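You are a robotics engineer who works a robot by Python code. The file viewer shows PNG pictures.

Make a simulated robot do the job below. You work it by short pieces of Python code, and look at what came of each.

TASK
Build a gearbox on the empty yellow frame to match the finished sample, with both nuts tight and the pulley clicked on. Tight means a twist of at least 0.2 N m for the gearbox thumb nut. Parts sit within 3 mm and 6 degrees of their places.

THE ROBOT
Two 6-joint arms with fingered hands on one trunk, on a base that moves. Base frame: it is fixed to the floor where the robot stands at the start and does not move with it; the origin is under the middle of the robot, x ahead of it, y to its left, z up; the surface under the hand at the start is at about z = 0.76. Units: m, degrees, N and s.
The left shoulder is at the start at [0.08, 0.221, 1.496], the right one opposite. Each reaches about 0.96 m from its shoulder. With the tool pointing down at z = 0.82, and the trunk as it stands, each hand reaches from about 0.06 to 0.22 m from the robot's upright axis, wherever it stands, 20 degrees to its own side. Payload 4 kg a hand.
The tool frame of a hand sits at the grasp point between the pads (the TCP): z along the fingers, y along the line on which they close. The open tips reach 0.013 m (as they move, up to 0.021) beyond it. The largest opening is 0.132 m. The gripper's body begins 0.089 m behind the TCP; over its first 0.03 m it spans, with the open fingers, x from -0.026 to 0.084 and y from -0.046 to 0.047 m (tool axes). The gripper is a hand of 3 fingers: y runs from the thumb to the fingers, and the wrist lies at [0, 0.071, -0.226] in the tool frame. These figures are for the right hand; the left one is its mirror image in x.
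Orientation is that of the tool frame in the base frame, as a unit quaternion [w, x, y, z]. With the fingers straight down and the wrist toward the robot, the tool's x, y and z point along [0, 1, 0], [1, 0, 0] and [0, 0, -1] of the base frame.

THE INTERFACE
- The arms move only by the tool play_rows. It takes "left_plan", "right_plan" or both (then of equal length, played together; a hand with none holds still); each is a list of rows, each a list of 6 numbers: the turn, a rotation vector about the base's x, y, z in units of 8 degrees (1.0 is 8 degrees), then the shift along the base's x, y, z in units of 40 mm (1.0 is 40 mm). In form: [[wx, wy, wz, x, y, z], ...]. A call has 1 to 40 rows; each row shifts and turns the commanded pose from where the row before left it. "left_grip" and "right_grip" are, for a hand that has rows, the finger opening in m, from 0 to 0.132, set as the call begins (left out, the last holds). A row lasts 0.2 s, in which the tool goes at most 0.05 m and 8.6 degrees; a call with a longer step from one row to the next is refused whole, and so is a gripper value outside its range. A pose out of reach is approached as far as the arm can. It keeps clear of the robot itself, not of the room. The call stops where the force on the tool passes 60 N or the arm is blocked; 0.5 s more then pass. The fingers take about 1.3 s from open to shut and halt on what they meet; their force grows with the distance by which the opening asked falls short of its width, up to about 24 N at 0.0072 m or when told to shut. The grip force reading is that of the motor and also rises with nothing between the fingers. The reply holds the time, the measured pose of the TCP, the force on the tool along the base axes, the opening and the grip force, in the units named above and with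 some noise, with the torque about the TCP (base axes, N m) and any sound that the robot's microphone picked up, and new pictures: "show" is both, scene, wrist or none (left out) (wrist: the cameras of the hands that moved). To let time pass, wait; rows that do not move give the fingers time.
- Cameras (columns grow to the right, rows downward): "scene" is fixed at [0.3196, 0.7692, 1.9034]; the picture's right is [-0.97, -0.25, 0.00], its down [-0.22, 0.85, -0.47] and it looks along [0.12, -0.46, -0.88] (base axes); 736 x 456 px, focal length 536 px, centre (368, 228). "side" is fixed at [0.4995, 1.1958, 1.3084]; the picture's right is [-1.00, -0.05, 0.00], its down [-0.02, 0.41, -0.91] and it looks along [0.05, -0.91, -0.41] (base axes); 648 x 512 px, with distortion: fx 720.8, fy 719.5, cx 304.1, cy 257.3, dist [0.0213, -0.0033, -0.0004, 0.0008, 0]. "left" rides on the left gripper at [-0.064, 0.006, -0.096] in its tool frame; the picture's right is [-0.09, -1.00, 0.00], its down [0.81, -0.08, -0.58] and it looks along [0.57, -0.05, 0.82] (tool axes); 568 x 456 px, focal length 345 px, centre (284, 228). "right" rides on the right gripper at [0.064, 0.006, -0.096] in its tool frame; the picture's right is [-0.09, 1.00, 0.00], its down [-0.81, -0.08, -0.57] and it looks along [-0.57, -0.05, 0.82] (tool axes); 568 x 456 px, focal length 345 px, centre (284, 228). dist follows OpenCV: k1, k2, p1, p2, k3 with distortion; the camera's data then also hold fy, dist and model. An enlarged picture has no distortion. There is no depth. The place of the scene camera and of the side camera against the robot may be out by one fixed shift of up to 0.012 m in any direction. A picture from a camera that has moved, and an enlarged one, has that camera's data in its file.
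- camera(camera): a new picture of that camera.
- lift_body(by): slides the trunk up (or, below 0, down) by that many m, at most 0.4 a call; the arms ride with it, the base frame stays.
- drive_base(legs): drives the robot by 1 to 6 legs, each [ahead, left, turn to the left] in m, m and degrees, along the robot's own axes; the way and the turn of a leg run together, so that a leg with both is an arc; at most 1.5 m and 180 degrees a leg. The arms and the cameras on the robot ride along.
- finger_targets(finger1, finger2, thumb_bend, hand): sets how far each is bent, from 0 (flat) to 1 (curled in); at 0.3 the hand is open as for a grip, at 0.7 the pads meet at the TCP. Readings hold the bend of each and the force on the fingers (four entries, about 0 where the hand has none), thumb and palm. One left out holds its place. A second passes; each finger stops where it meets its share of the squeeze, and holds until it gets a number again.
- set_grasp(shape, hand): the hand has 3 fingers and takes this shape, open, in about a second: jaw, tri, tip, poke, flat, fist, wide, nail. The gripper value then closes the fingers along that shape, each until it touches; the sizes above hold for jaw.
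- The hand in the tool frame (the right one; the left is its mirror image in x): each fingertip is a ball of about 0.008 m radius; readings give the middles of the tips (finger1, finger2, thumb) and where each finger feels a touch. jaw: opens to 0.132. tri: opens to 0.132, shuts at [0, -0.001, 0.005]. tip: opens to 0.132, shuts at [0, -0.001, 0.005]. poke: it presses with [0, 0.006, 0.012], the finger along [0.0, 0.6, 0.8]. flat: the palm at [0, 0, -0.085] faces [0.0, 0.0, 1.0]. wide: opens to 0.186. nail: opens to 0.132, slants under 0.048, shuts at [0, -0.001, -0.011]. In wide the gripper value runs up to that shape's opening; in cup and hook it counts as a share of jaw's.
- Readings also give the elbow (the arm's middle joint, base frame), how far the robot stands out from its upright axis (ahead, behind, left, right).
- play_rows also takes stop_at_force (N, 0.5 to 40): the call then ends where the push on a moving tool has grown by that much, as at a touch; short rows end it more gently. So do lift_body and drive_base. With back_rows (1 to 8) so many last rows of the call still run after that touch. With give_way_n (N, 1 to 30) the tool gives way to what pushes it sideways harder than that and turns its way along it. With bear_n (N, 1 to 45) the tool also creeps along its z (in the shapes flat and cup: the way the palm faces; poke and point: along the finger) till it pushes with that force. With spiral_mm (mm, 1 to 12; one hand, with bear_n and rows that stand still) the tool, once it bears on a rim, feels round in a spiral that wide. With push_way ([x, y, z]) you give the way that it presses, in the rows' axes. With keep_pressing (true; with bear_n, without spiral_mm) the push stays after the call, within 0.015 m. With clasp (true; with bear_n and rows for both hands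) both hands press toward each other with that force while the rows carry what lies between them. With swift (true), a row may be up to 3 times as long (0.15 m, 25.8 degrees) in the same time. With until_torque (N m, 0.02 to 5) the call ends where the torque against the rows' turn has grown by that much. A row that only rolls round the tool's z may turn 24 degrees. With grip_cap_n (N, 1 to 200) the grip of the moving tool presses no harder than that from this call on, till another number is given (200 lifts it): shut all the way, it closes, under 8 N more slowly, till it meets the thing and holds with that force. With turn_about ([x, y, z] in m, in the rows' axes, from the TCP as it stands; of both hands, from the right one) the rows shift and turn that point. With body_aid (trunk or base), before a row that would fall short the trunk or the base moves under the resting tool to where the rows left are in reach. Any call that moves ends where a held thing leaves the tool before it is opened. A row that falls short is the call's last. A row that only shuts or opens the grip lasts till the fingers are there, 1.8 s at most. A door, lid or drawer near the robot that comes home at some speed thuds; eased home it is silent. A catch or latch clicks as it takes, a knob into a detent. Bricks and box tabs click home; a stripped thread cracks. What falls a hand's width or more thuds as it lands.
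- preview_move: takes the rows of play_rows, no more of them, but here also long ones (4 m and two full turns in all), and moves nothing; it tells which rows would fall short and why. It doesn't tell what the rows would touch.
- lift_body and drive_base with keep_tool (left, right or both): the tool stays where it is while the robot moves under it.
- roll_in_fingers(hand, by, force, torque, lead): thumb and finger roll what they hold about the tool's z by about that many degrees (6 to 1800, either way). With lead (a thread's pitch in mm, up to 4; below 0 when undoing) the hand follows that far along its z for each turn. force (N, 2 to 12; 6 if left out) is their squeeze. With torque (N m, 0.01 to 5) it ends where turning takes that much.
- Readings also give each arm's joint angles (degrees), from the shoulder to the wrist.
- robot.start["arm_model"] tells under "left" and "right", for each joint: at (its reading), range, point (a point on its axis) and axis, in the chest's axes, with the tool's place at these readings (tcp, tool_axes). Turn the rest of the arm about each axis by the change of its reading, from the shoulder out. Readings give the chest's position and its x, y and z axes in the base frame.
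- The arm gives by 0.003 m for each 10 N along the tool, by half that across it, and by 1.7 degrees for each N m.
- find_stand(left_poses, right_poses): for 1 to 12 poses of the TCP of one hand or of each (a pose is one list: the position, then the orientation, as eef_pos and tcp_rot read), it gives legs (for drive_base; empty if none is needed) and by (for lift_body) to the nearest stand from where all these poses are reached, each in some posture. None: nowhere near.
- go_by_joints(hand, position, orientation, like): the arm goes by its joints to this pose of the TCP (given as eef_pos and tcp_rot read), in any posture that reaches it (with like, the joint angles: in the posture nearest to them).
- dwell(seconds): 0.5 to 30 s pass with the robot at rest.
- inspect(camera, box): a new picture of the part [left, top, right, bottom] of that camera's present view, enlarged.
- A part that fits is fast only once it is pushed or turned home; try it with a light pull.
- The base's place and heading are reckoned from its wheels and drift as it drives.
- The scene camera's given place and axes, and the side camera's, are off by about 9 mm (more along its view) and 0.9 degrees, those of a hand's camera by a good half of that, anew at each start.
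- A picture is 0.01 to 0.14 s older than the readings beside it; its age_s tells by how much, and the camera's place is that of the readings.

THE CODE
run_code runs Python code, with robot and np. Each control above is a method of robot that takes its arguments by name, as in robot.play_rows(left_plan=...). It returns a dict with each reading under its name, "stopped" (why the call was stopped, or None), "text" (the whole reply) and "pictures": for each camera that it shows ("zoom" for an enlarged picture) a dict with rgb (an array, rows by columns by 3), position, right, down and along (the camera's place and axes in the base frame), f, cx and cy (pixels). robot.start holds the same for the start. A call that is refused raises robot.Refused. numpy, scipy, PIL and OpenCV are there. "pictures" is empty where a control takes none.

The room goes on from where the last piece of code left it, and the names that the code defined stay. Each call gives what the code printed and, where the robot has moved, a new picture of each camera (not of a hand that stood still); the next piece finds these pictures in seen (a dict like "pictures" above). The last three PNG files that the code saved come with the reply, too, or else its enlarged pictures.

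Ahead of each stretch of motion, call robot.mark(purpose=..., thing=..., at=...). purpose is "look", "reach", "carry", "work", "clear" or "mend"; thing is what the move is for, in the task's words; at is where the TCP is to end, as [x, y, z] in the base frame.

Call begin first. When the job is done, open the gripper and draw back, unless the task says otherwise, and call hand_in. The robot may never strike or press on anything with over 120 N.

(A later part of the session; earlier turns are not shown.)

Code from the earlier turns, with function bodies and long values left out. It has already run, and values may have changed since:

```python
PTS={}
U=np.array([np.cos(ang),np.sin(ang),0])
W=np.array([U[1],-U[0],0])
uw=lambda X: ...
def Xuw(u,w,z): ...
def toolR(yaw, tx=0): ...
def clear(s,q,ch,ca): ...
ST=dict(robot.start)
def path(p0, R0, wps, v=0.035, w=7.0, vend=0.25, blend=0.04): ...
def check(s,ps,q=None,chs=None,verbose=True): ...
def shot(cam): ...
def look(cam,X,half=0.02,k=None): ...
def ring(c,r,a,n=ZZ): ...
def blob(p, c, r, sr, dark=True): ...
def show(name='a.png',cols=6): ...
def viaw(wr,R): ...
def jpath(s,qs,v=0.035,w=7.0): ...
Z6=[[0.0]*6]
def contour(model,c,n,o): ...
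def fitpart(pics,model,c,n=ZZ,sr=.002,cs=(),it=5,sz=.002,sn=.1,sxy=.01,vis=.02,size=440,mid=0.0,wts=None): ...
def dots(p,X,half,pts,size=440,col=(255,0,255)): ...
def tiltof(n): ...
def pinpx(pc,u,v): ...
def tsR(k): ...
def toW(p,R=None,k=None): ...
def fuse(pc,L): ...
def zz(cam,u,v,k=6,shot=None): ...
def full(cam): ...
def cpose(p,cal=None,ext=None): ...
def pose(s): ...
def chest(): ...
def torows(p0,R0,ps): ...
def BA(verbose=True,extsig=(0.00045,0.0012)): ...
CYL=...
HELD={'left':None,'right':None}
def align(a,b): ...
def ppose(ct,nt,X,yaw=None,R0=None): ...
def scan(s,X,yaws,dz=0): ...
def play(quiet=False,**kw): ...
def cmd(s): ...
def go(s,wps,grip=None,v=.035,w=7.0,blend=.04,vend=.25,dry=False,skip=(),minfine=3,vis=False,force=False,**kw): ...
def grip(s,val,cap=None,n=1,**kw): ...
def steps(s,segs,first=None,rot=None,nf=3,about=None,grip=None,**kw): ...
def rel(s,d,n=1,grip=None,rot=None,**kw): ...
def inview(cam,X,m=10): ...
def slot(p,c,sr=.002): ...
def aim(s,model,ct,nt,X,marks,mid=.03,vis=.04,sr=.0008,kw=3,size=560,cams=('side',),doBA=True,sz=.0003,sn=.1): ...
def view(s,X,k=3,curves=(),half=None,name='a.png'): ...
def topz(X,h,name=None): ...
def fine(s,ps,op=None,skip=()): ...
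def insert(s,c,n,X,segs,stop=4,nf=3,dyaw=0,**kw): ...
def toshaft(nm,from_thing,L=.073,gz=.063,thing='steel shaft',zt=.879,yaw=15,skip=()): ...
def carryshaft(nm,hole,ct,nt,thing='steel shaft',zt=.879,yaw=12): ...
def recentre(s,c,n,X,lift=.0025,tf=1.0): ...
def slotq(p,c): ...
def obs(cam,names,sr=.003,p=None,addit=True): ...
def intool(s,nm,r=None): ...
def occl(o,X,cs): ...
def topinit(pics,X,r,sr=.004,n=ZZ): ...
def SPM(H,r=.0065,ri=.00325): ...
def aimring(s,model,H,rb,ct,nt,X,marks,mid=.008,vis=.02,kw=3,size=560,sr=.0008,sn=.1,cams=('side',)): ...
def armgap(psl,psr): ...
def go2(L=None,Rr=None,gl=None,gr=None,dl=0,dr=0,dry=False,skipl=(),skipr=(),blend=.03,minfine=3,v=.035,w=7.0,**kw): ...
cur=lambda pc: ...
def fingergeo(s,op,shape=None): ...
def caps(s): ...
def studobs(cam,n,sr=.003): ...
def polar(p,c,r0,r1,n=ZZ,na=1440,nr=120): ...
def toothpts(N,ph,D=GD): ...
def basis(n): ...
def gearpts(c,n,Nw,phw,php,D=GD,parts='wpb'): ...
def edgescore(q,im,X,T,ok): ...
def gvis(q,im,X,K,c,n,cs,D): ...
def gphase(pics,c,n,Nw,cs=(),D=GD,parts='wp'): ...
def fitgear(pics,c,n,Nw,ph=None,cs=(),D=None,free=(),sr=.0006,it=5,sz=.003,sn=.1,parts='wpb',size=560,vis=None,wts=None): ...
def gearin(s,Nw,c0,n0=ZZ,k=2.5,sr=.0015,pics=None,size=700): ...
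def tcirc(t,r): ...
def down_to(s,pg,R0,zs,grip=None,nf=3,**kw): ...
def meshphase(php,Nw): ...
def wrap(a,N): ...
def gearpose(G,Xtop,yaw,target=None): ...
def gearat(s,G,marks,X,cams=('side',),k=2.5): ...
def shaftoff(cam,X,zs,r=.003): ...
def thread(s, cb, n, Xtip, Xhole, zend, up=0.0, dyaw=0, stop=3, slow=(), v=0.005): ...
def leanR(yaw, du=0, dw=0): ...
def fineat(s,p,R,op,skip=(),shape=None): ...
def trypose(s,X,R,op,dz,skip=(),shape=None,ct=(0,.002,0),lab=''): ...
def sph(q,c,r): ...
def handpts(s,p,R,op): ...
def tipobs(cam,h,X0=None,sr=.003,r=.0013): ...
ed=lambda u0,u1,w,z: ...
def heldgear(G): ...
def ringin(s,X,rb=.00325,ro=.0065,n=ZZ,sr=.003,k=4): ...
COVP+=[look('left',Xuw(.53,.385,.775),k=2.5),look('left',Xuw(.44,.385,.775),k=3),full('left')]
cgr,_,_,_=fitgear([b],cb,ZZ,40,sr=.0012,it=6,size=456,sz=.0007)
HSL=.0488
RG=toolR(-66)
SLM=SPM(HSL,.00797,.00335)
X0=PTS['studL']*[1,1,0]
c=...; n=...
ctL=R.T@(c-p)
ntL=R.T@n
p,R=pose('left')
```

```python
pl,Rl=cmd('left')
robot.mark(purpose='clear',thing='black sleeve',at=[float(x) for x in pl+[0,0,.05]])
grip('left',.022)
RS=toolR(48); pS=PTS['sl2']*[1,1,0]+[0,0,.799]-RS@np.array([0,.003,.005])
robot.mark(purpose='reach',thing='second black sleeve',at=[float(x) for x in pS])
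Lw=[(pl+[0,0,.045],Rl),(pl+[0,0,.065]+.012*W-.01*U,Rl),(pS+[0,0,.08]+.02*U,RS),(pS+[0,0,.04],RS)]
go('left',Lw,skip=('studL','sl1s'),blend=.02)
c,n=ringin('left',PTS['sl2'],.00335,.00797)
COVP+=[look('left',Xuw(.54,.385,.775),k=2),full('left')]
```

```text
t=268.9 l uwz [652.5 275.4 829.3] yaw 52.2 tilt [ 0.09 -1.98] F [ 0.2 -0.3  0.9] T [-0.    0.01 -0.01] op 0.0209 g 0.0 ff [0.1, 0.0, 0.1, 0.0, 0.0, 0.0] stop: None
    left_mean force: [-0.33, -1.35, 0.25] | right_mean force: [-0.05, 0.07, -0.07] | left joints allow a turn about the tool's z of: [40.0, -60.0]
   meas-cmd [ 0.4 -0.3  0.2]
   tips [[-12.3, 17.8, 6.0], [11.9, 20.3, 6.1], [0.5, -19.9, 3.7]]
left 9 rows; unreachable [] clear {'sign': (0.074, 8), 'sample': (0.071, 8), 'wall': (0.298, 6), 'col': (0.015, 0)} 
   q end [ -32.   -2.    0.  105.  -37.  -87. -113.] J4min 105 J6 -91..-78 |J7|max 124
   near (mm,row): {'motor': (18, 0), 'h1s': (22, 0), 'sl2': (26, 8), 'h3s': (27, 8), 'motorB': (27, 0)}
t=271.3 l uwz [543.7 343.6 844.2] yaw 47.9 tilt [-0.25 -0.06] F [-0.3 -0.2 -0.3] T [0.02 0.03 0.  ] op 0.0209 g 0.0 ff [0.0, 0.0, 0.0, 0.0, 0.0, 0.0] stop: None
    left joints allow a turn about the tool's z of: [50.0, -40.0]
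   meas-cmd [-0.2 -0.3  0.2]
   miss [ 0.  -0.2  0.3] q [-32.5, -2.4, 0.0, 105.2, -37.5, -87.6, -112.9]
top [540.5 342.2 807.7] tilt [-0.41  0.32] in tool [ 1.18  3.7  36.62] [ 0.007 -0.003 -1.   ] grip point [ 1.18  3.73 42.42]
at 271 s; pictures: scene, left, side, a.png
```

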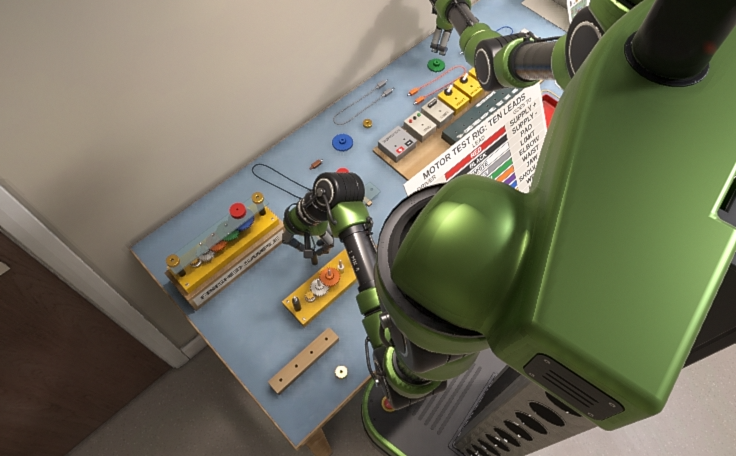

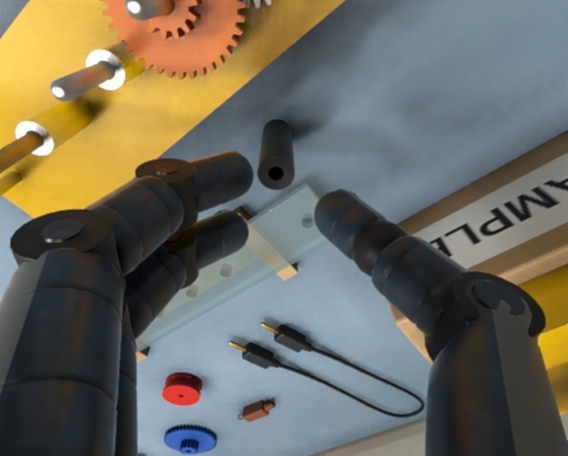

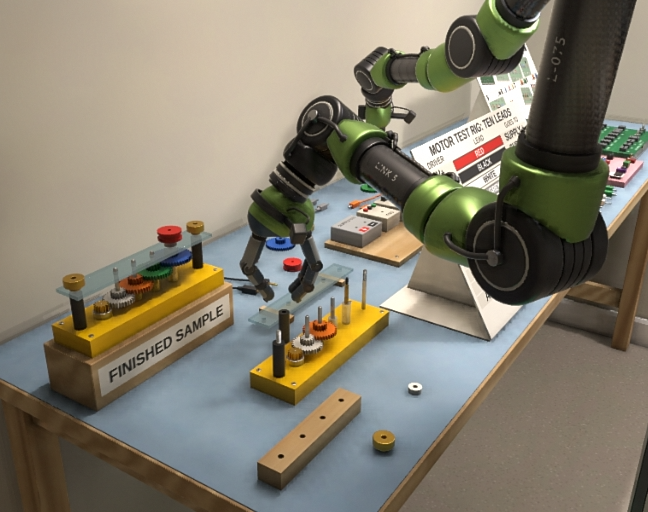

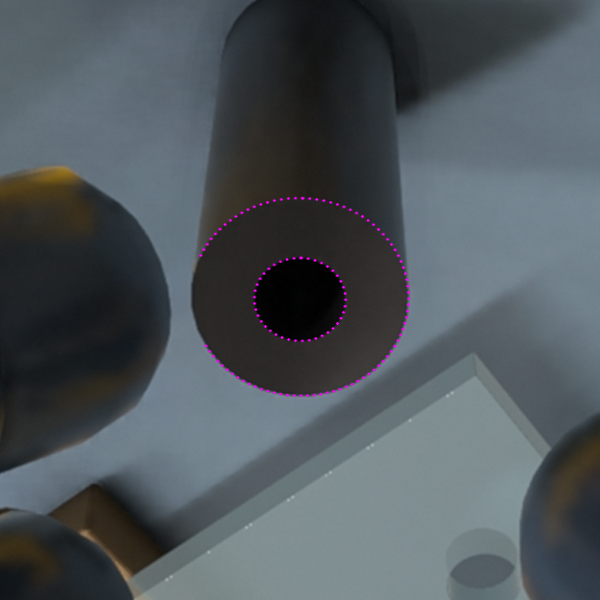

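```python
pS=c*[1,1,0]+[0,0,.799]-RS@np.array([0,.003,.005])
down_to('left',pS,RS,[5,6,6,6,6,5,4,3],stop_at_force=3)
c,n=ringin('left',c,.00335,.00797); p,R=pose('left'); ctop=R.T@(c-p)
assert abs(ctop[0])<.002 and abs(ctop[1]-.003)<.0025
grip('left',0.0,cap=7)
robot.mark(purpose='carry',thing='second black sleeve onto the right stud',at=[float(x) for x in PTS['studR']*[1,1,0]+[0,0,.829]])
full('left'); c,n=ringin('left',c,.00335,.00797); p,R=pose('left')
ntL=R.T@n; ntL=ntL*.5+.5*np.array([.02,.01,-1]); ntL/=np.linalg.norm(ntL); ctL=R.T@(c-p)-HSL*ntL
HELD['left']=[(ctL+ntL*z,.008) for z in(.006,.02,.034)]; CYL.pop('sl2')
pT,RT=ppose(ctL,ntL,PTS['studR']+[0,0,.006],yaw=-12); pl,Rl=cmd('left')
Lw=[(pl+[0,0,.04],Rl),(pl+[0,0,.10]-.02*U,toolR(32)),(Xuw(.465,.325,.925),toolR(3)),(pT+[0,0,.025]+.004*W+.004*U,RT),(pT,RT)]
ps=go('left',Lw,skip=('studR',),dry=True,blend=.02)
```

```text
t=273.5 l uwz [543.2 345.1 802.4] yaw 47.9 tilt [-0.13 -0.16] F [ 0.1 -0.3  0. ] T [-0.02  0.    0.  ] op 0.0209 g 0.0 ff [0.1, 0.0, 0.0, 0.1, 0.0, 0.1] stop: None
    left joints allow a turn about the tool's z of: [50.0, -50.0]
   meas-cmd [ 0.5  0.8 -1.3]
top [541.7 342.5 806.5] tilt [-0.23  0.01] in tool [-0.46  3.16 -4.18] [ 0.004 -0.001 -1.   ] grip point [-0.46  3.18  1.62]
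t=274.8 l uwz [543.2 344.8 802.2] yaw 47.9 tilt [-0.01 -0.15] F [ 0.3  0.2 -0.2] T [-0.01 -0.01 -0.01] op 0.004 g 5.0 ff [3.6, 2.3, 0.1, 0.0, 5.6, 0.0] stop: None
    left_mean force: [-0.15, -0.05, 0.02] | left_touch: [[-0.0069, 0.0069, 0.006], [0.0061, 0.0076, 0.0054], [-0.0001, -0.0043, 0.0038]] | right_mean force: [0.13, -0.23, 0.09] | left joints allow a turn about the tool's z of: [50.0, -50.0]
   meas-cmd [ 0.4  0.3 -1.1]
   tips [[-12.1, 10.8, 6.3], [12.0, 12.0, 5.6], [-0.3, -10.9, 3.8]]
top [539.8 341.8 807.2] tilt [-1.98 -1.56] in tool [ 0.55  4.86 -5.08] [ 0.004  0.041 -0.999] grip point [0.54 4.88 0.72]
left 13 rows; unreachable [] clear {'sign': (0.023, 12), 'sample': (0.059, 0), 'wall': (0.297, 0), 'col': (0.047, 12)} 
   q end [ -45.   -8.    0.  120.  -14.  -76. -158.] J4min 101 J6 -87..-76 |J7|max 159
   near (mm,row): {'orangeW': (13, 0), 'h3s': (19, 0), 'orangeP': (26, 0), 'sign': (28, 12), 'h2s': (29, 0)}
at 275 s; pictures: scene, left, side, a.png
```

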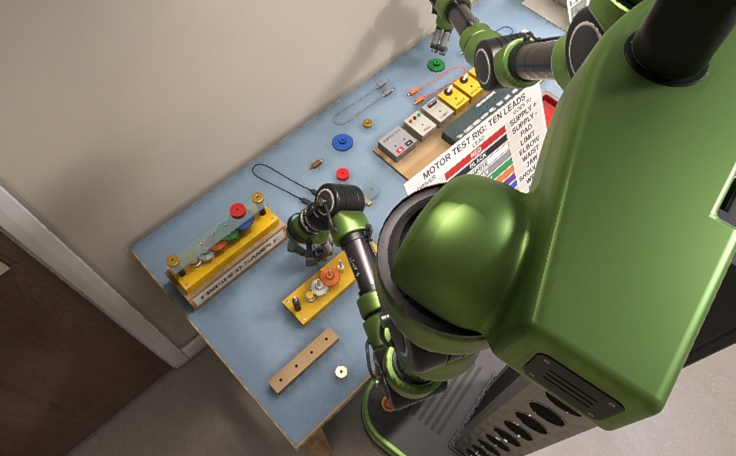

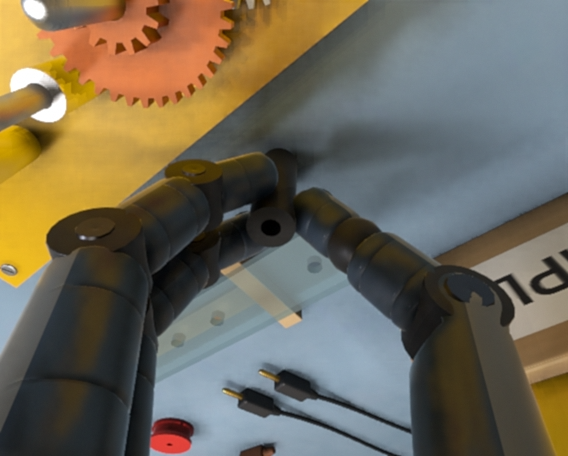

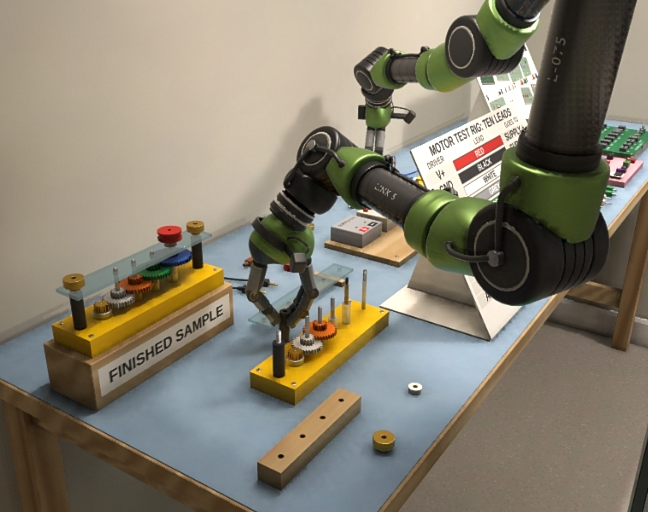

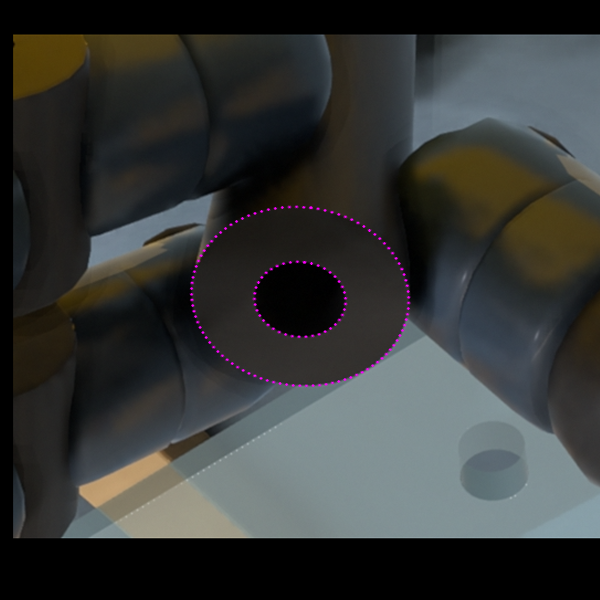

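```python
go('left',Lw,skip=('studR',),blend=.02)
c,n,pics=aimring('left',SLM,HSL,.00335,ctL,ntL,PTS['studR'],['scFR','scBR','red'],mid=.022,vis=.04,size=640,kw=2.5)
g,o,pp=shaftoff('side',PTS['studR'],[.82,.828]); print('sleeve',((c-PTS['studR'])@g*1e3).round(2))
```

```text
left 13 rows; unreachable [] clear {'sign': (0.023, 12), 'sample': (0.059, 0), 'wall': (0.297, 0), 'col': (0.047, 12)} 
   q end [ -45.   -8.    0.  120.  -14.  -76. -158.] J4min 101 J6 -87..-76 |J7|max 159
   near (mm,row): {'orangeW': (13, 0), 'h3s': (19, 0), 'orangeP': (26, 0), 'sign': (28, 12), 'h2s': (29, 0)}
t=278.0 l uwz [428.1 278.6 899.9] yaw -12.1 tilt [0.24 1.56] F [ 0.  -0.1  0.2] T [0.02 0.03 0.  ] op 0.0038 g 4.6 ff [3.4, 2.5, 0.0, 0.0, 5.4, 0.0] stop: None
    left_touch: [[-0.0071, 0.0072, 0.0068], [0.0071, 0.0071, 0.0058], [-0.0008, -0.0043, 0.0051]] | left joints allow a turn about the tool's z of: [10.0, -70.0]
   meas-cmd [-1.3 -0.   0.6]
   miss [-0.   0.2  0.5] q [-45.9, -7.9, 0.0, 120.5, -14.6, -76.8, -157.1]
left scFR off [-0.13  0.45] r 2.60 0 1 
left scBR off [-0.1   0.76] r 2.60 0 1 
red not in view
   bore side r 3.02 0.192 1.0
   bore left r 3.31 0.028 1.0
   tri [0.0002, 0.0002]
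in tool [ 1.54  2.8  43.6 ] [-0.027  0.044 -0.999] off [-1.61  0.33  6.48] tilt [ 2.32 -0.64]
lateral dir [-0.49 -0.87  0.  ] offs [0.1  0.15]
sleeve 0.48
at 278 s; pictures: scene, left, side, b.png, a.png
```

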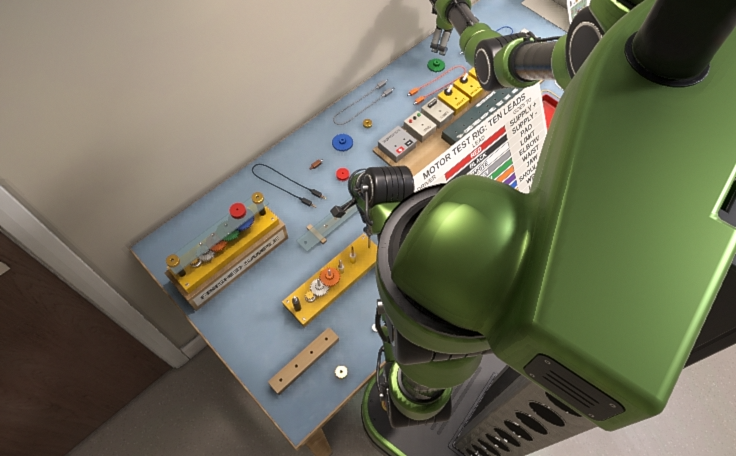

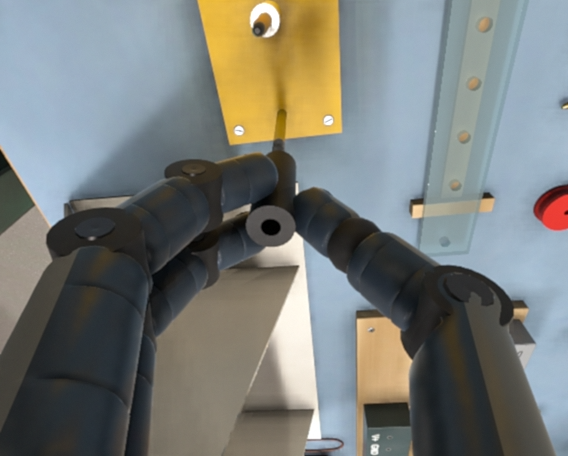

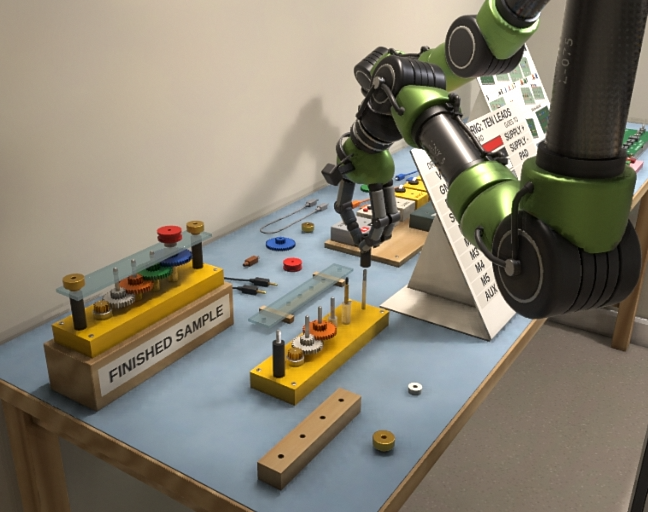

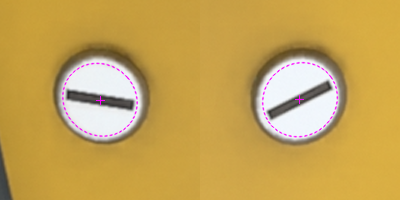

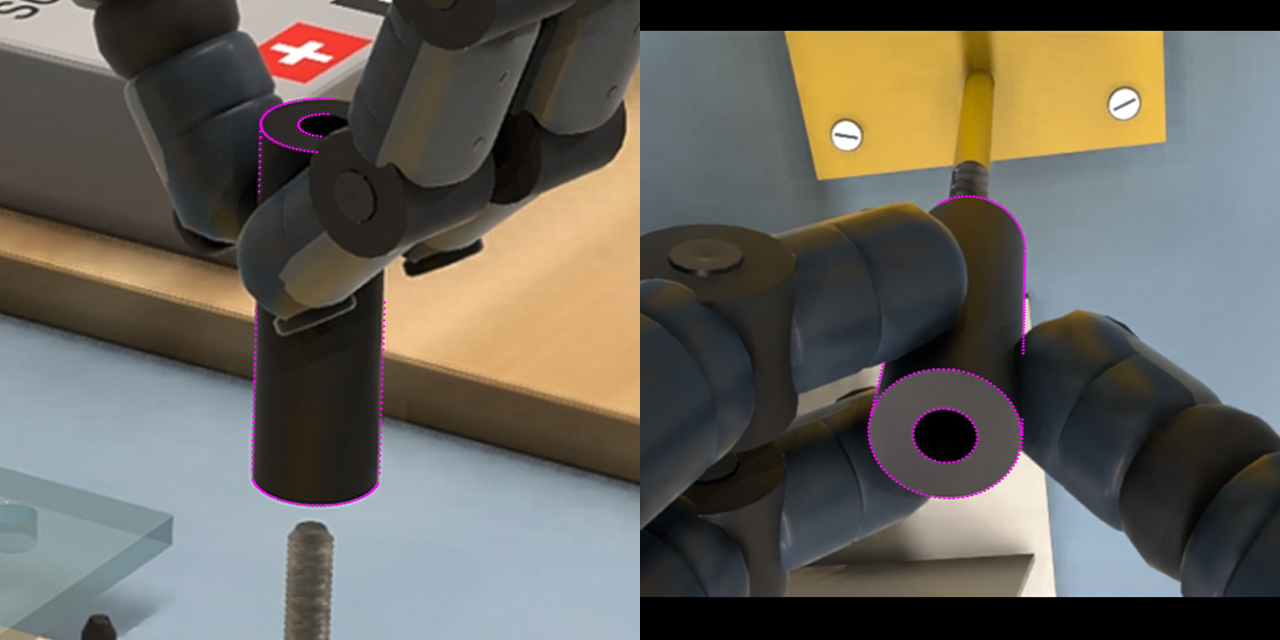

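```python
COVP+=[look('left',Xuw(.46,.385,.775),k=2.5),look('left',Xuw(.36,.385,.775),k=3.5),full('left')]
p,R=pose('left'); ctL=R.T@(c-p); ntL=R.T@n
r=insert('left',c,n,PTS['studR'],[(-3.5,2),(-8,3),(-9.3,3)],stop=4,nf=2)
X0=PTS['studR']*[1,1,0]
c,n,pics=aimring('left',SLM,HSL,.00335,ctL,ntL,X0+[0,0,.8328],['scFR','scBR'],mid=.022,vis=.04,size=640,kw=2.5)
g,o,pp=shaftoff('side',PTS['studR'],[.82,.826]); print('sleeve',((c-PTS['studR'])@g*1e3).round(2))
g,o,pp=shaftoff('left',PTS['studR'],[.790,.797,.804]); print('sleeve',((c-PTS['studR'])@g*1e3).round(2))
ch,ca=chest(); print({k:round(v*1e3) for k,v in clear('left',np.array(ST['left_joint angles']),ch,ca).items()})
```

```text
t=280.1 l uwz [428.  278.9 877.3] yaw -12.0 tilt [-1.91  2.41] F [ 0.4 -0.7  0.5] T [ 0.01  0.02 -0.01] op 0.0039 g 4.6 ff [4.1, 2.7, 0.0, 0.0, 5.8, 0.0] stop: None
    left_touch: [[-0.0063, 0.0073, 0.0048], [0.0071, 0.0071, 0.0047], [-0.0002, -0.0034, 0.0047]] | left joints allow a turn about the tool's z of: [10.0, -70.0]
   meas-cmd [-0.8  0.3 -1.3]
   part end vs place [ -0.2   0.1 -14.9]
scFR not in view
left scBR off [ 0.15 -0.24] r 2.60 0 1 
   bore side r 3.04 0.089 0.78
   bore left r 3.28 0.02 1.0
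   tri [0.0003, 0.0003]
in tool [ 1.08  3.04 43.31] [-0.016  0.035 -0.999] off [0.24 0.16 2.34] tilt [-0.61  0.65]
lateral dir [-0.49 -0.87  0.  ] offs [0.1  0.05]
sleeve -0.25
lateral dir [ 0.25 -0.97  0.  ] offs [0.15 0.15 0.2 ]
sleeve -0.09
{'sign': 20, 'sample': 166, 'wall': 360, 'col': 48}
at 280 s; pictures: scene, left, side, b.png, a.png
```

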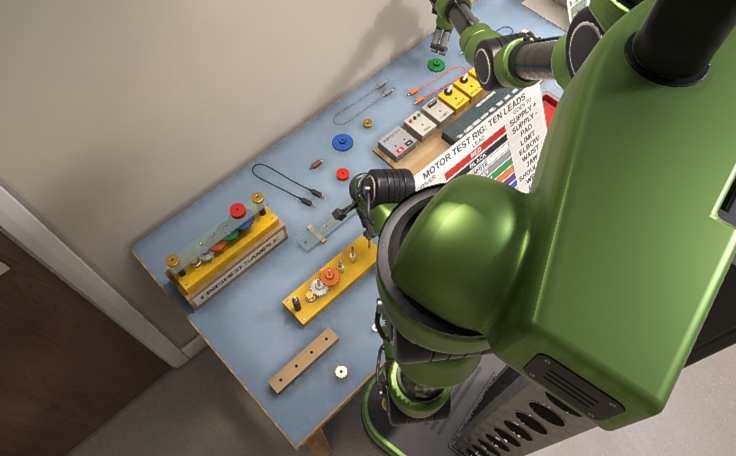

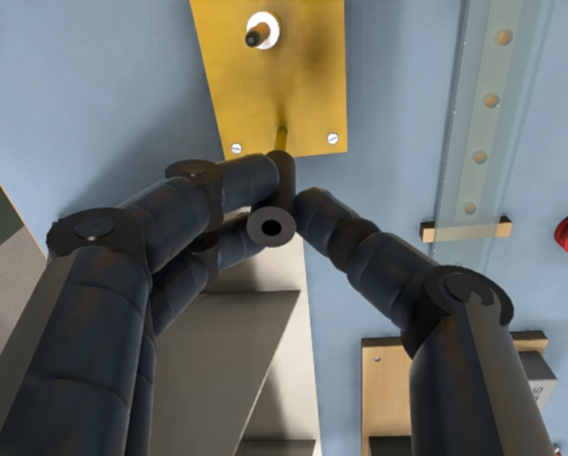

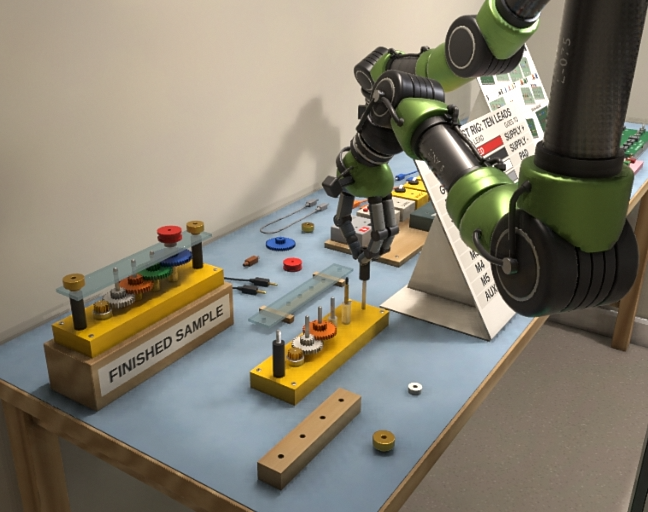

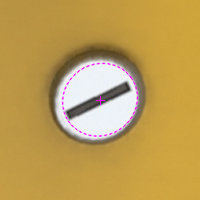

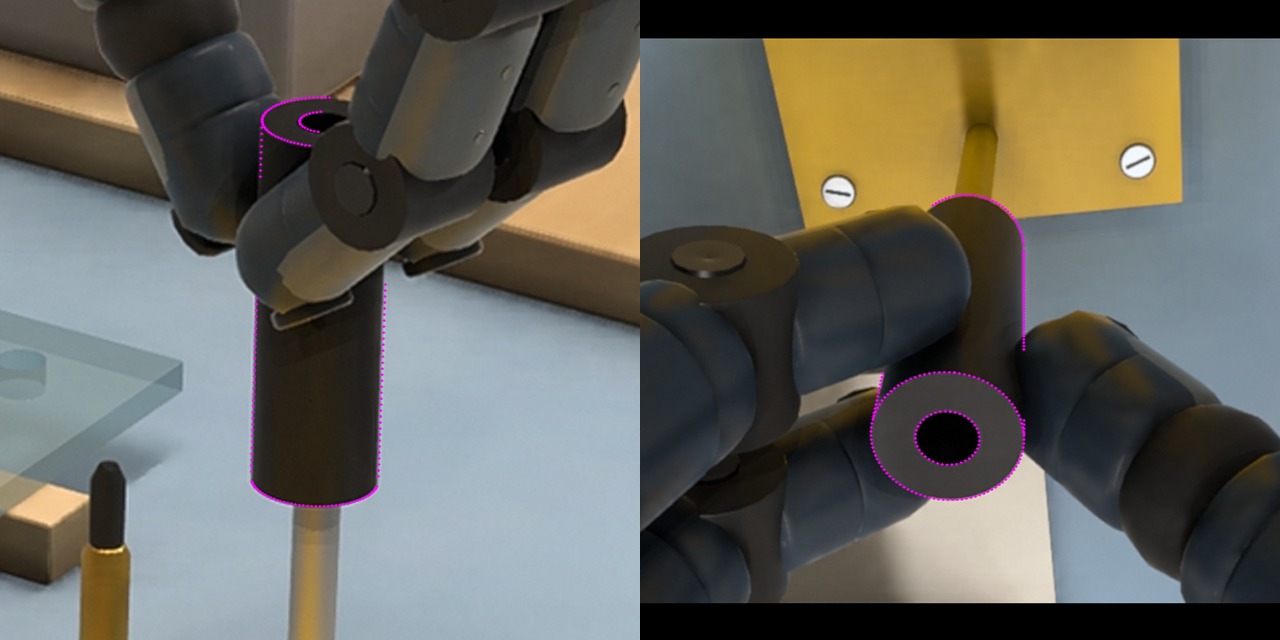

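```python
r=insert('left',c,n,c-Xuw(.00013,.0003,0),[(-1,2),(-4,3),(-33,7),(-13.3,5)],stop=4,nf=2)
p,R=pose('left'); print(uw(p+R@ctL-X0)*1e3)
a,b=view('left',PTS['studR']-[0,0,.035],k=2.0)
```

```text
t=282.0 l uwz [429.2 277.2 874.9] yaw -12.1 tilt [-1.42  1.92] F [ 0.2 -0.1 -0.6] T [0.01 0.   0.  ] op 0.0042 g 6.9 ff [4.7, 3.5, 0.0, 0.0, 7.1, 0.0] stop: stopped in row 7 (left hand): the force on the tool changed by as much as was asked; the commanded pose now lies on the row's line, as far along as the tool got
    left_touch: [[-0.0064, 0.0074, 0.005], [0.0067, 0.0069, 0.0052], [0.0001, -0.0037, 0.0043]] | left joints allow a turn about the tool's z of: [10.0, -70.0] | stopped in row 7 (left hand): the force on the tool changed by as much as was asked; the commanded pose now lies on the row's line, as far along as the tool got
   part end vs place [ 0.5 -1.  -2.7]
[  0.1598  -1.0427 832.1242]
at 282 s; pictures: scene, side, a.png
```

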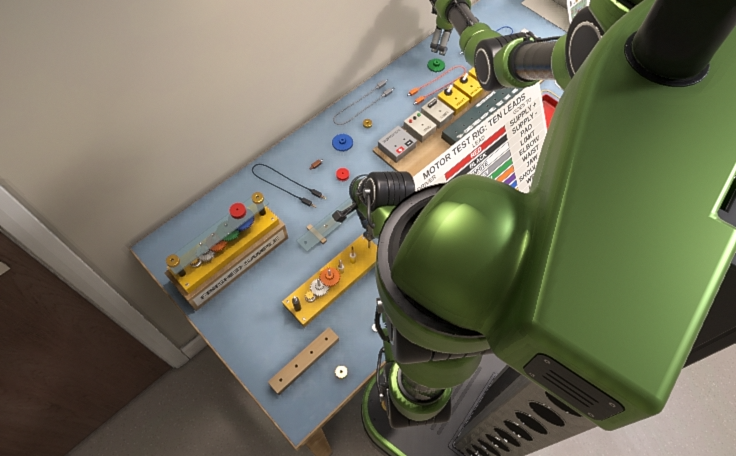

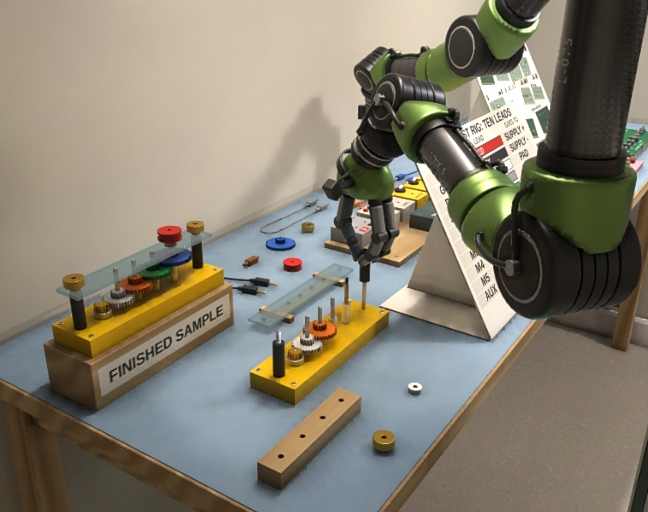

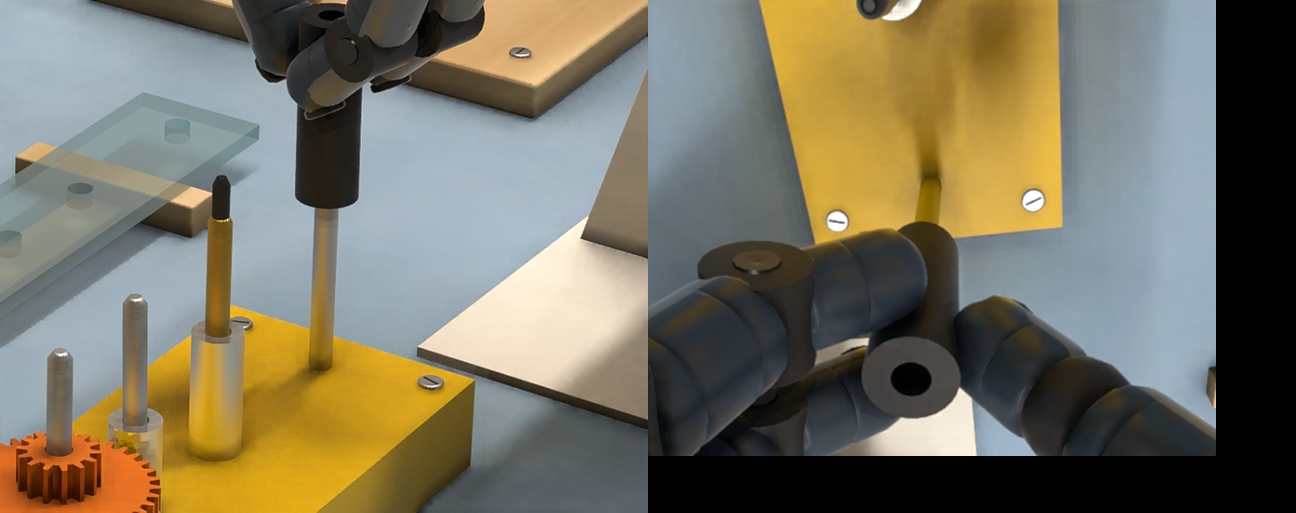

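```python
def sleeveoff():
    global c,n,ctL,ntL
    c,n,pics=aimring('left',SLM,HSL,.00335,ctL,ntL,X0+[0,0,.8328],['scFR','scBR'],mid=.022,vis=.04,size=640,kw=2.5)
    p,R=pose('left'); ctL=R.T@(c-p); ntL=R.T@n
    g1,o1,pp=shaftoff('side',PTS['studR'],[.812,.82,.826]); g2,o2,pp=shaftoff('left',PTS['studR'],[.790,.795,.80])
    d=np.array([(c-PTS['studR'])@g1-np.median(o1),(c-PTS['studR'])@g2-np.median(o2)]); off=np.linalg.solve(np.array([uw(g1)[:2],uw(g2)[:2]]),d); print('rel',d*1e3,'offset',off*1e3); return off
off=sleeveoff()
```

```text
scFR not in view
left scBR off [ 0.34 -1.27] r 2.60 0 1 
   bore side r 3.04 0.087 0.85
   bore left r 3.29 0.02 1.0
   tri [0.0003, 0.0003]
in tool [ 0.94  3.15 43.24] [-0.01  0.03 -1.  ] off [ 0.63 -0.43 -0.18] tilt [-0.44  0.3 ]
lateral dir [-0.49 -0.87  0.  ] offs [0.1  0.1  0.05]
lateral dir [ 0.22 -0.98  0.  ] offs [0.5  0.5  0.55]
rel [-0.0072  0.0673] offset [ 0.0984 -0.0466]
at 282 s; pictures: b.png, a.png
```

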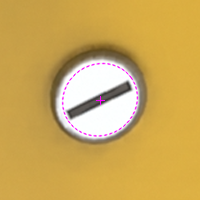

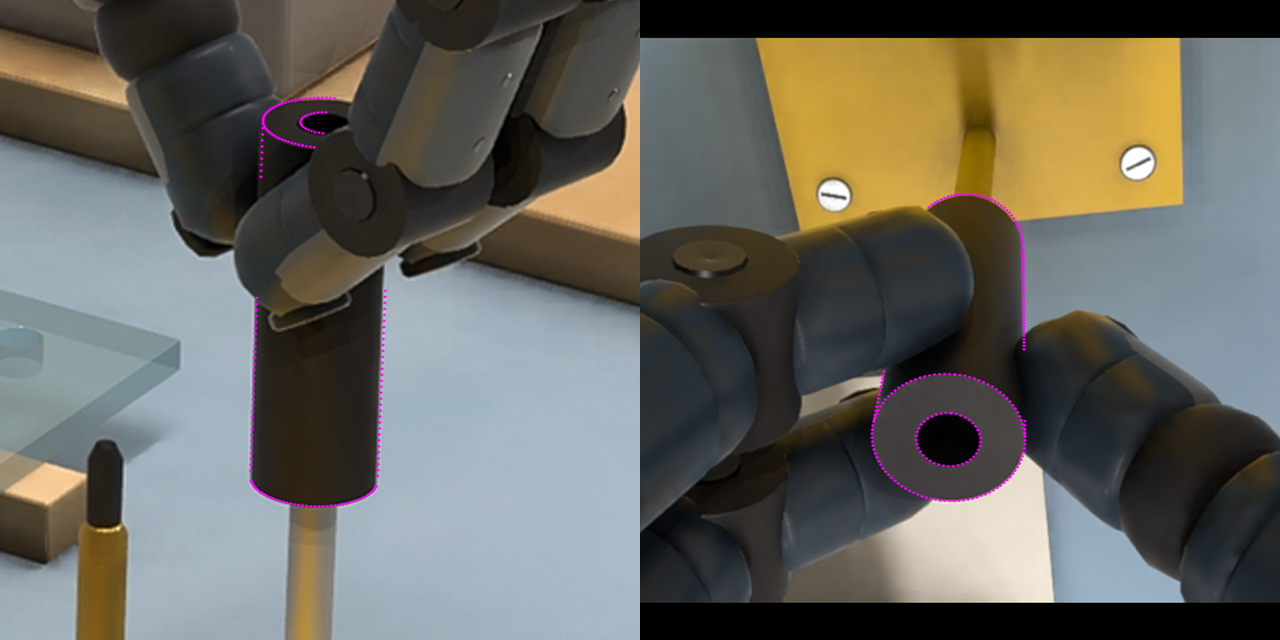

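```python
r=play(left_plan=Z6*2,bear_n=3,spiral_mm=2,push_way=[0,0,-1]); full('left'); p,R=pose('left'); print(uw(p+R@ctL-X0)*1e3)
a,b=view('left',PTS['studR']-[0,0,.035],k=2.0)
```

```text
t=306.6 l uwz [429.6 277.6 826.8] yaw -12.1 tilt [-1.43  1.92] F [-0.7 -0.9  0.1] T [0.03 0.04 0.02] op 0.0039 g 5.0 ff [4.4, 5.2, 0.0, 0.0, 5.2, 0.2] stop: None
    left_mean force: [0.22, -0.13, 1.37] | left_touch: [[-0.0057, 0.0069, 0.0055], [0.007, 0.0077, 0.0049], [0.0003, -0.0038, 0.0043]] | right_mean force: [0.02, -0.03, 0.05] | left joints allow a turn about the tool's z of: [10.0, -80.0] | the left tool went since the first touch: [0.0006, 0.0007, -0.0002]
[  1.3823  -0.8763 783.6857]
at 307 s; pictures: scene, left, side, a.png
```

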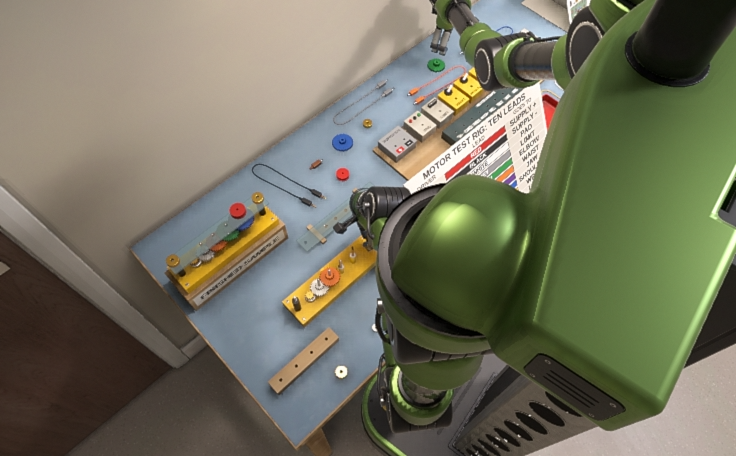

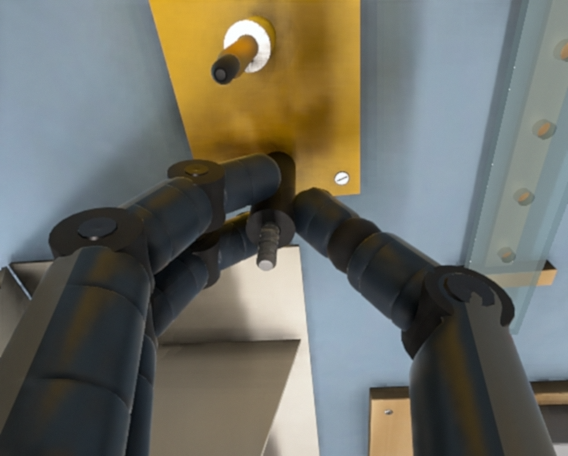

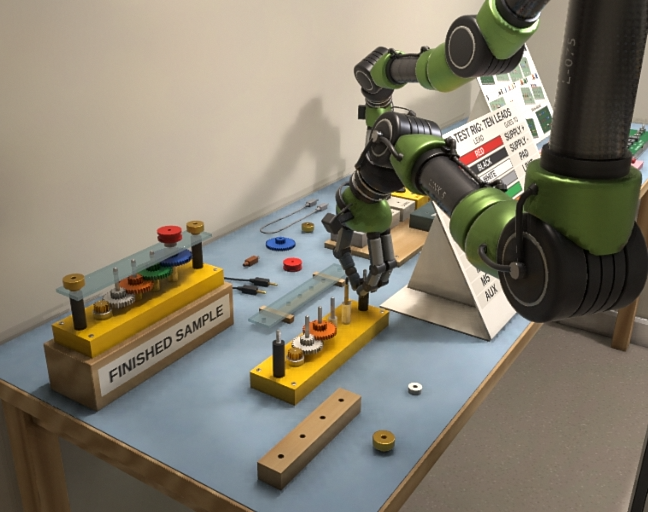

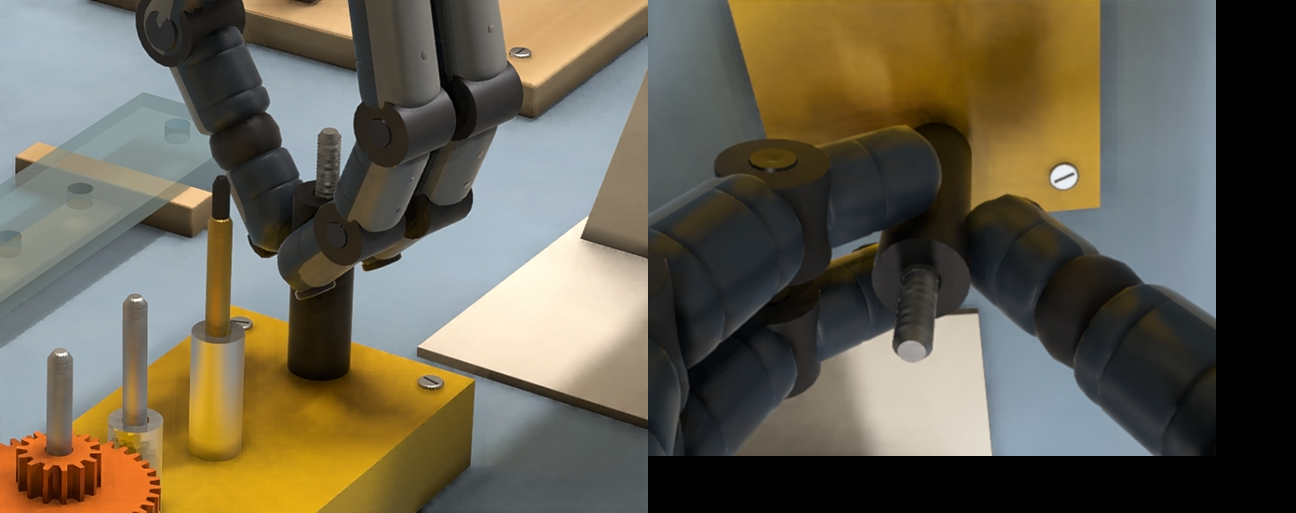

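```python
HELD['left']=None; CYL['sl2s']=(PTS['studR']*[1,1,0]+[0,0,.8327],.008)
COVP+=[look('left',Xuw(.43,.385,.775),k=1.6),full('left')]
pl,Rl=cmd('left')
robot.mark(purpose='clear',thing='second black sleeve',at=[float(x) for x in Xuw(.78,.31,.90)])
grip('left',.022)
Lw=[(pl+[0,0,.05],Rl),(pl+[0,0,.085]+.03*U+.005*W,toolR(-5)),(Xuw(.60,.30,.915),toolR(22)),(Xuw(.78,.31,.90),toolR(52))]
go('left',Lw,skip=('studR','sl2s'),blend=.025)
for h in('h1','h2','h3'): tipobs('side',h,r=.0015)
tipobs('side','h4',r=.0012); show('b.png')
G=gearin('right',40,cgr,k=3.5)
```

```text
t=307.8 l uwz [429.7 277.9 826.4] yaw -12.0 tilt [-1.36  1.83] F [0.3 0.1 0. ] T [-0.01 -0.    0.02] op 0.0213 g 0.1 ff [0.1, 0.0, 0.0, 0.0, 0.0, 0.1] stop: None
    left_mean force: [-0.53, 0.14, 0.46] | right_mean force: [-0.31, -0.09, 0.21] | left joints allow a turn about the tool's z of: [10.0, -80.0]
   meas-cmd [ 0.1  0.3 -0.4]
   tips [[-12.5, 18.7, 5.3], [12.0, 20.6, 4.5], [0.6, -19.6, 3.8]]
left 15 rows; unreachable [] clear {'sign': (0.02, 0), 'sample': (0.12, 13), 'wall': (0.332, 14), 'col': (0.027, 8)} 
   q end [   8.   -7.    0.  119.  -22.  -78. -148.] J4min 112 J6 -80..-68 |J7|max 156
   near (mm,row): {'sign': (20, 0), 'spXs': (24, 0), 'h4s': (25, 2), 'studL': (48, 9), 'h2s': (58, 5)}
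t=311.5 l uwz [780.5 310.  899.5] yaw 52.1 tilt [-0.25 -0.16] F [ 0.4 -0.3  0. ] T [-0.01 -0.01  0.01] op 0.0216 g 0.1 ff [0.1, 0.1, 0.0, 0.0, 0.0, 0.1] stop: None
    left joints allow a turn about the tool's z of: [20.0, -60.0]
   meas-cmd [ 0.5 -0.  -0.5]
   miss [ 0.7  0.2 -0. ] q [6.9, -7.6, 0.0, 119.8, -22.4, -78.3, -146.7]
side h1 tip vs hole [-0.28 -0.29] r 1.37 0.067 0.82
side h2 tip vs hole [-0.56 -0.12] r 1.35 0.063 0.86
side h3 tip vs hole [0.82 0.08] r 1.39 0.097 1.0
side h4 tip vs hole [-1.05  0.52] r 1.32 0.075 0.9
gear top [-130.8   575.89  774.23] tilt [-0.1  -0.03] ph [1.61 1.65] med err [0.01] {}
in tool [-5.16 22.41 41.81] [-0.002  0.002 -1.   ]
at 311 s; pictures: scene, left, side, b.png, a.png
```

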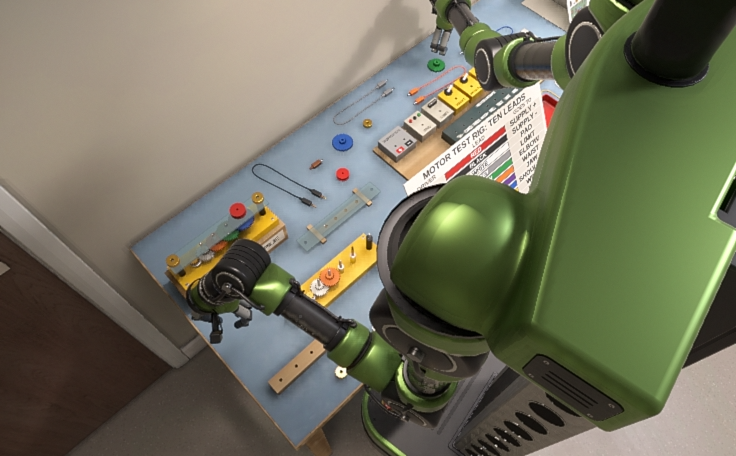

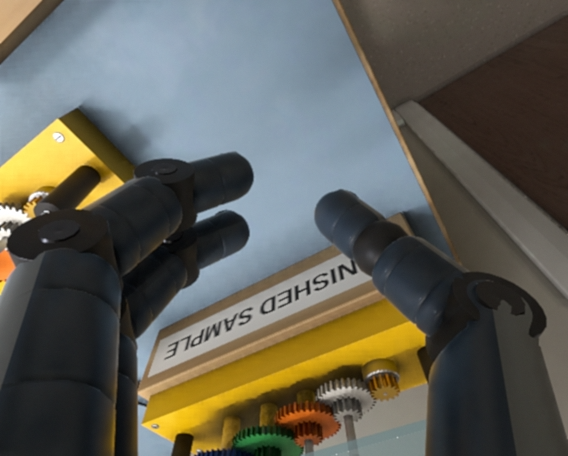

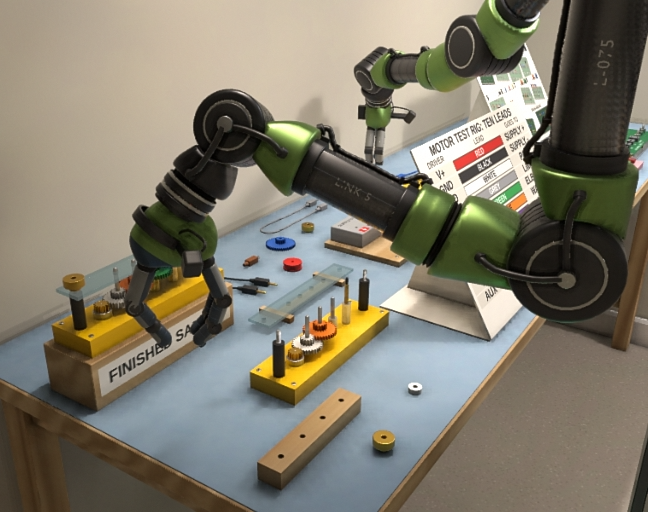

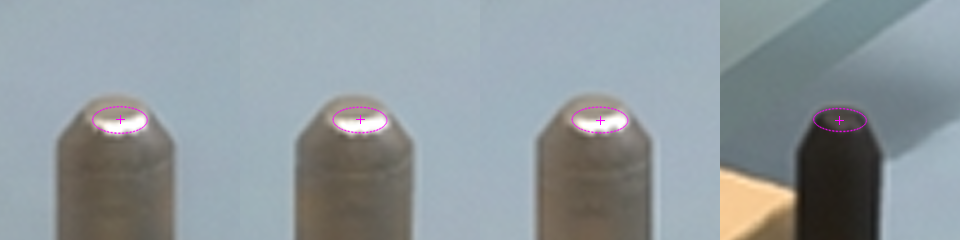

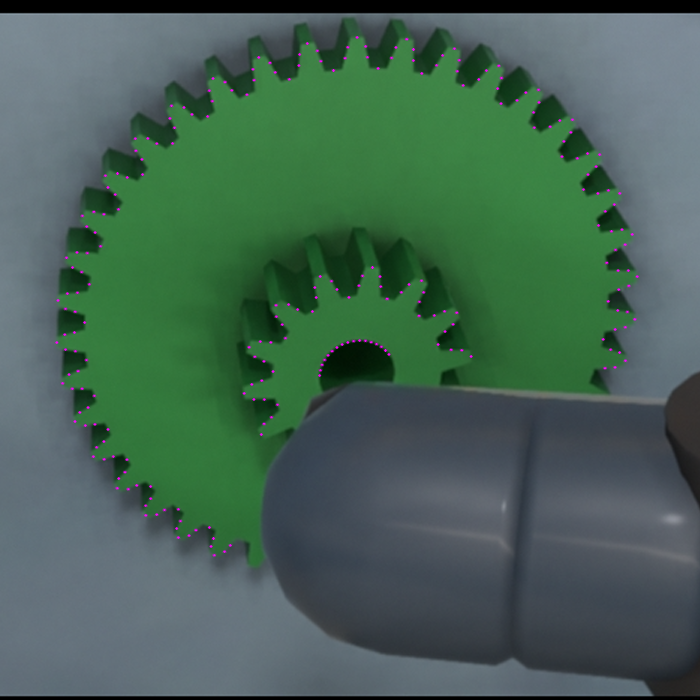

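```python
cgr=G['c'].copy(); pG=cgr*[1,1,0]+[0,0,.767]-RG@np.array([0,.0012,0])
robot.mark(purpose='reach',thing='green gear',at=[float(x) for x in pG])
p,R=pose('right'); ps=path(p,R,[(pG+[0,0,.02]-.002*U,RG),(pG,RG)],v=.007,w=2,blend=.004,vend=.5); check('right',ps)
t=robot.preview_move(right_plan=torows(p,R,ps+[(pG-[0,0,.007],RG)]))['text']; print(t[:120]); assert 'every row' in t
r=play(right_plan=torows(p,R,ps),stop_at_force=3); full('right')
G=gearin('right',40,cgr); print(ST['right_joint angles'],ST['chest position'])
```

```text
right 10 rows; unreachable [] clear {'sign': (0.033, 5), 'sample': (0.452, 5), 'wall': (0.063, 0), 'col': (0.177, 4)} 
   q end [  37.   40.    0.   30.  -37.  -43. -120.] J4min 30 J6 -52..-43 |J7|max 127
every row is in reach
right fingertips at the last pose, as now bent (base frame): [[0.42, -0.389, 0.771], [0.444, -0.39
t=314.5 r uwz [-132.8  576.1  766.6] yaw -66.0 tilt [-0.13  0.02] F [-0.9 -0.4  0.2] T [ 0.04  0.   -0.02] op 0.0208 g 0.1 ff [0.0, 0.0, 0.0, 0.0, 0.1, 0.0] stop: None
    right joints allow a turn about the tool's z of: [10.0, -30.0]
   meas-cmd [-1.1 -0.2 -0.9]
gear top [-131.04  575.92  773.47] tilt [0.04 0.09] ph [1.59 1.54] med err [0.012] {}
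in tool [ 0.1   1.52 -7.06] [-0.002  0.001 -1.   ]
[37.0, 39.3, 0.0, 31.7, -35.6, -43.6, -121.0] [0.1397, 0.3866, 1.409]
at 314 s; pictures: scene, right, side, a.png
```

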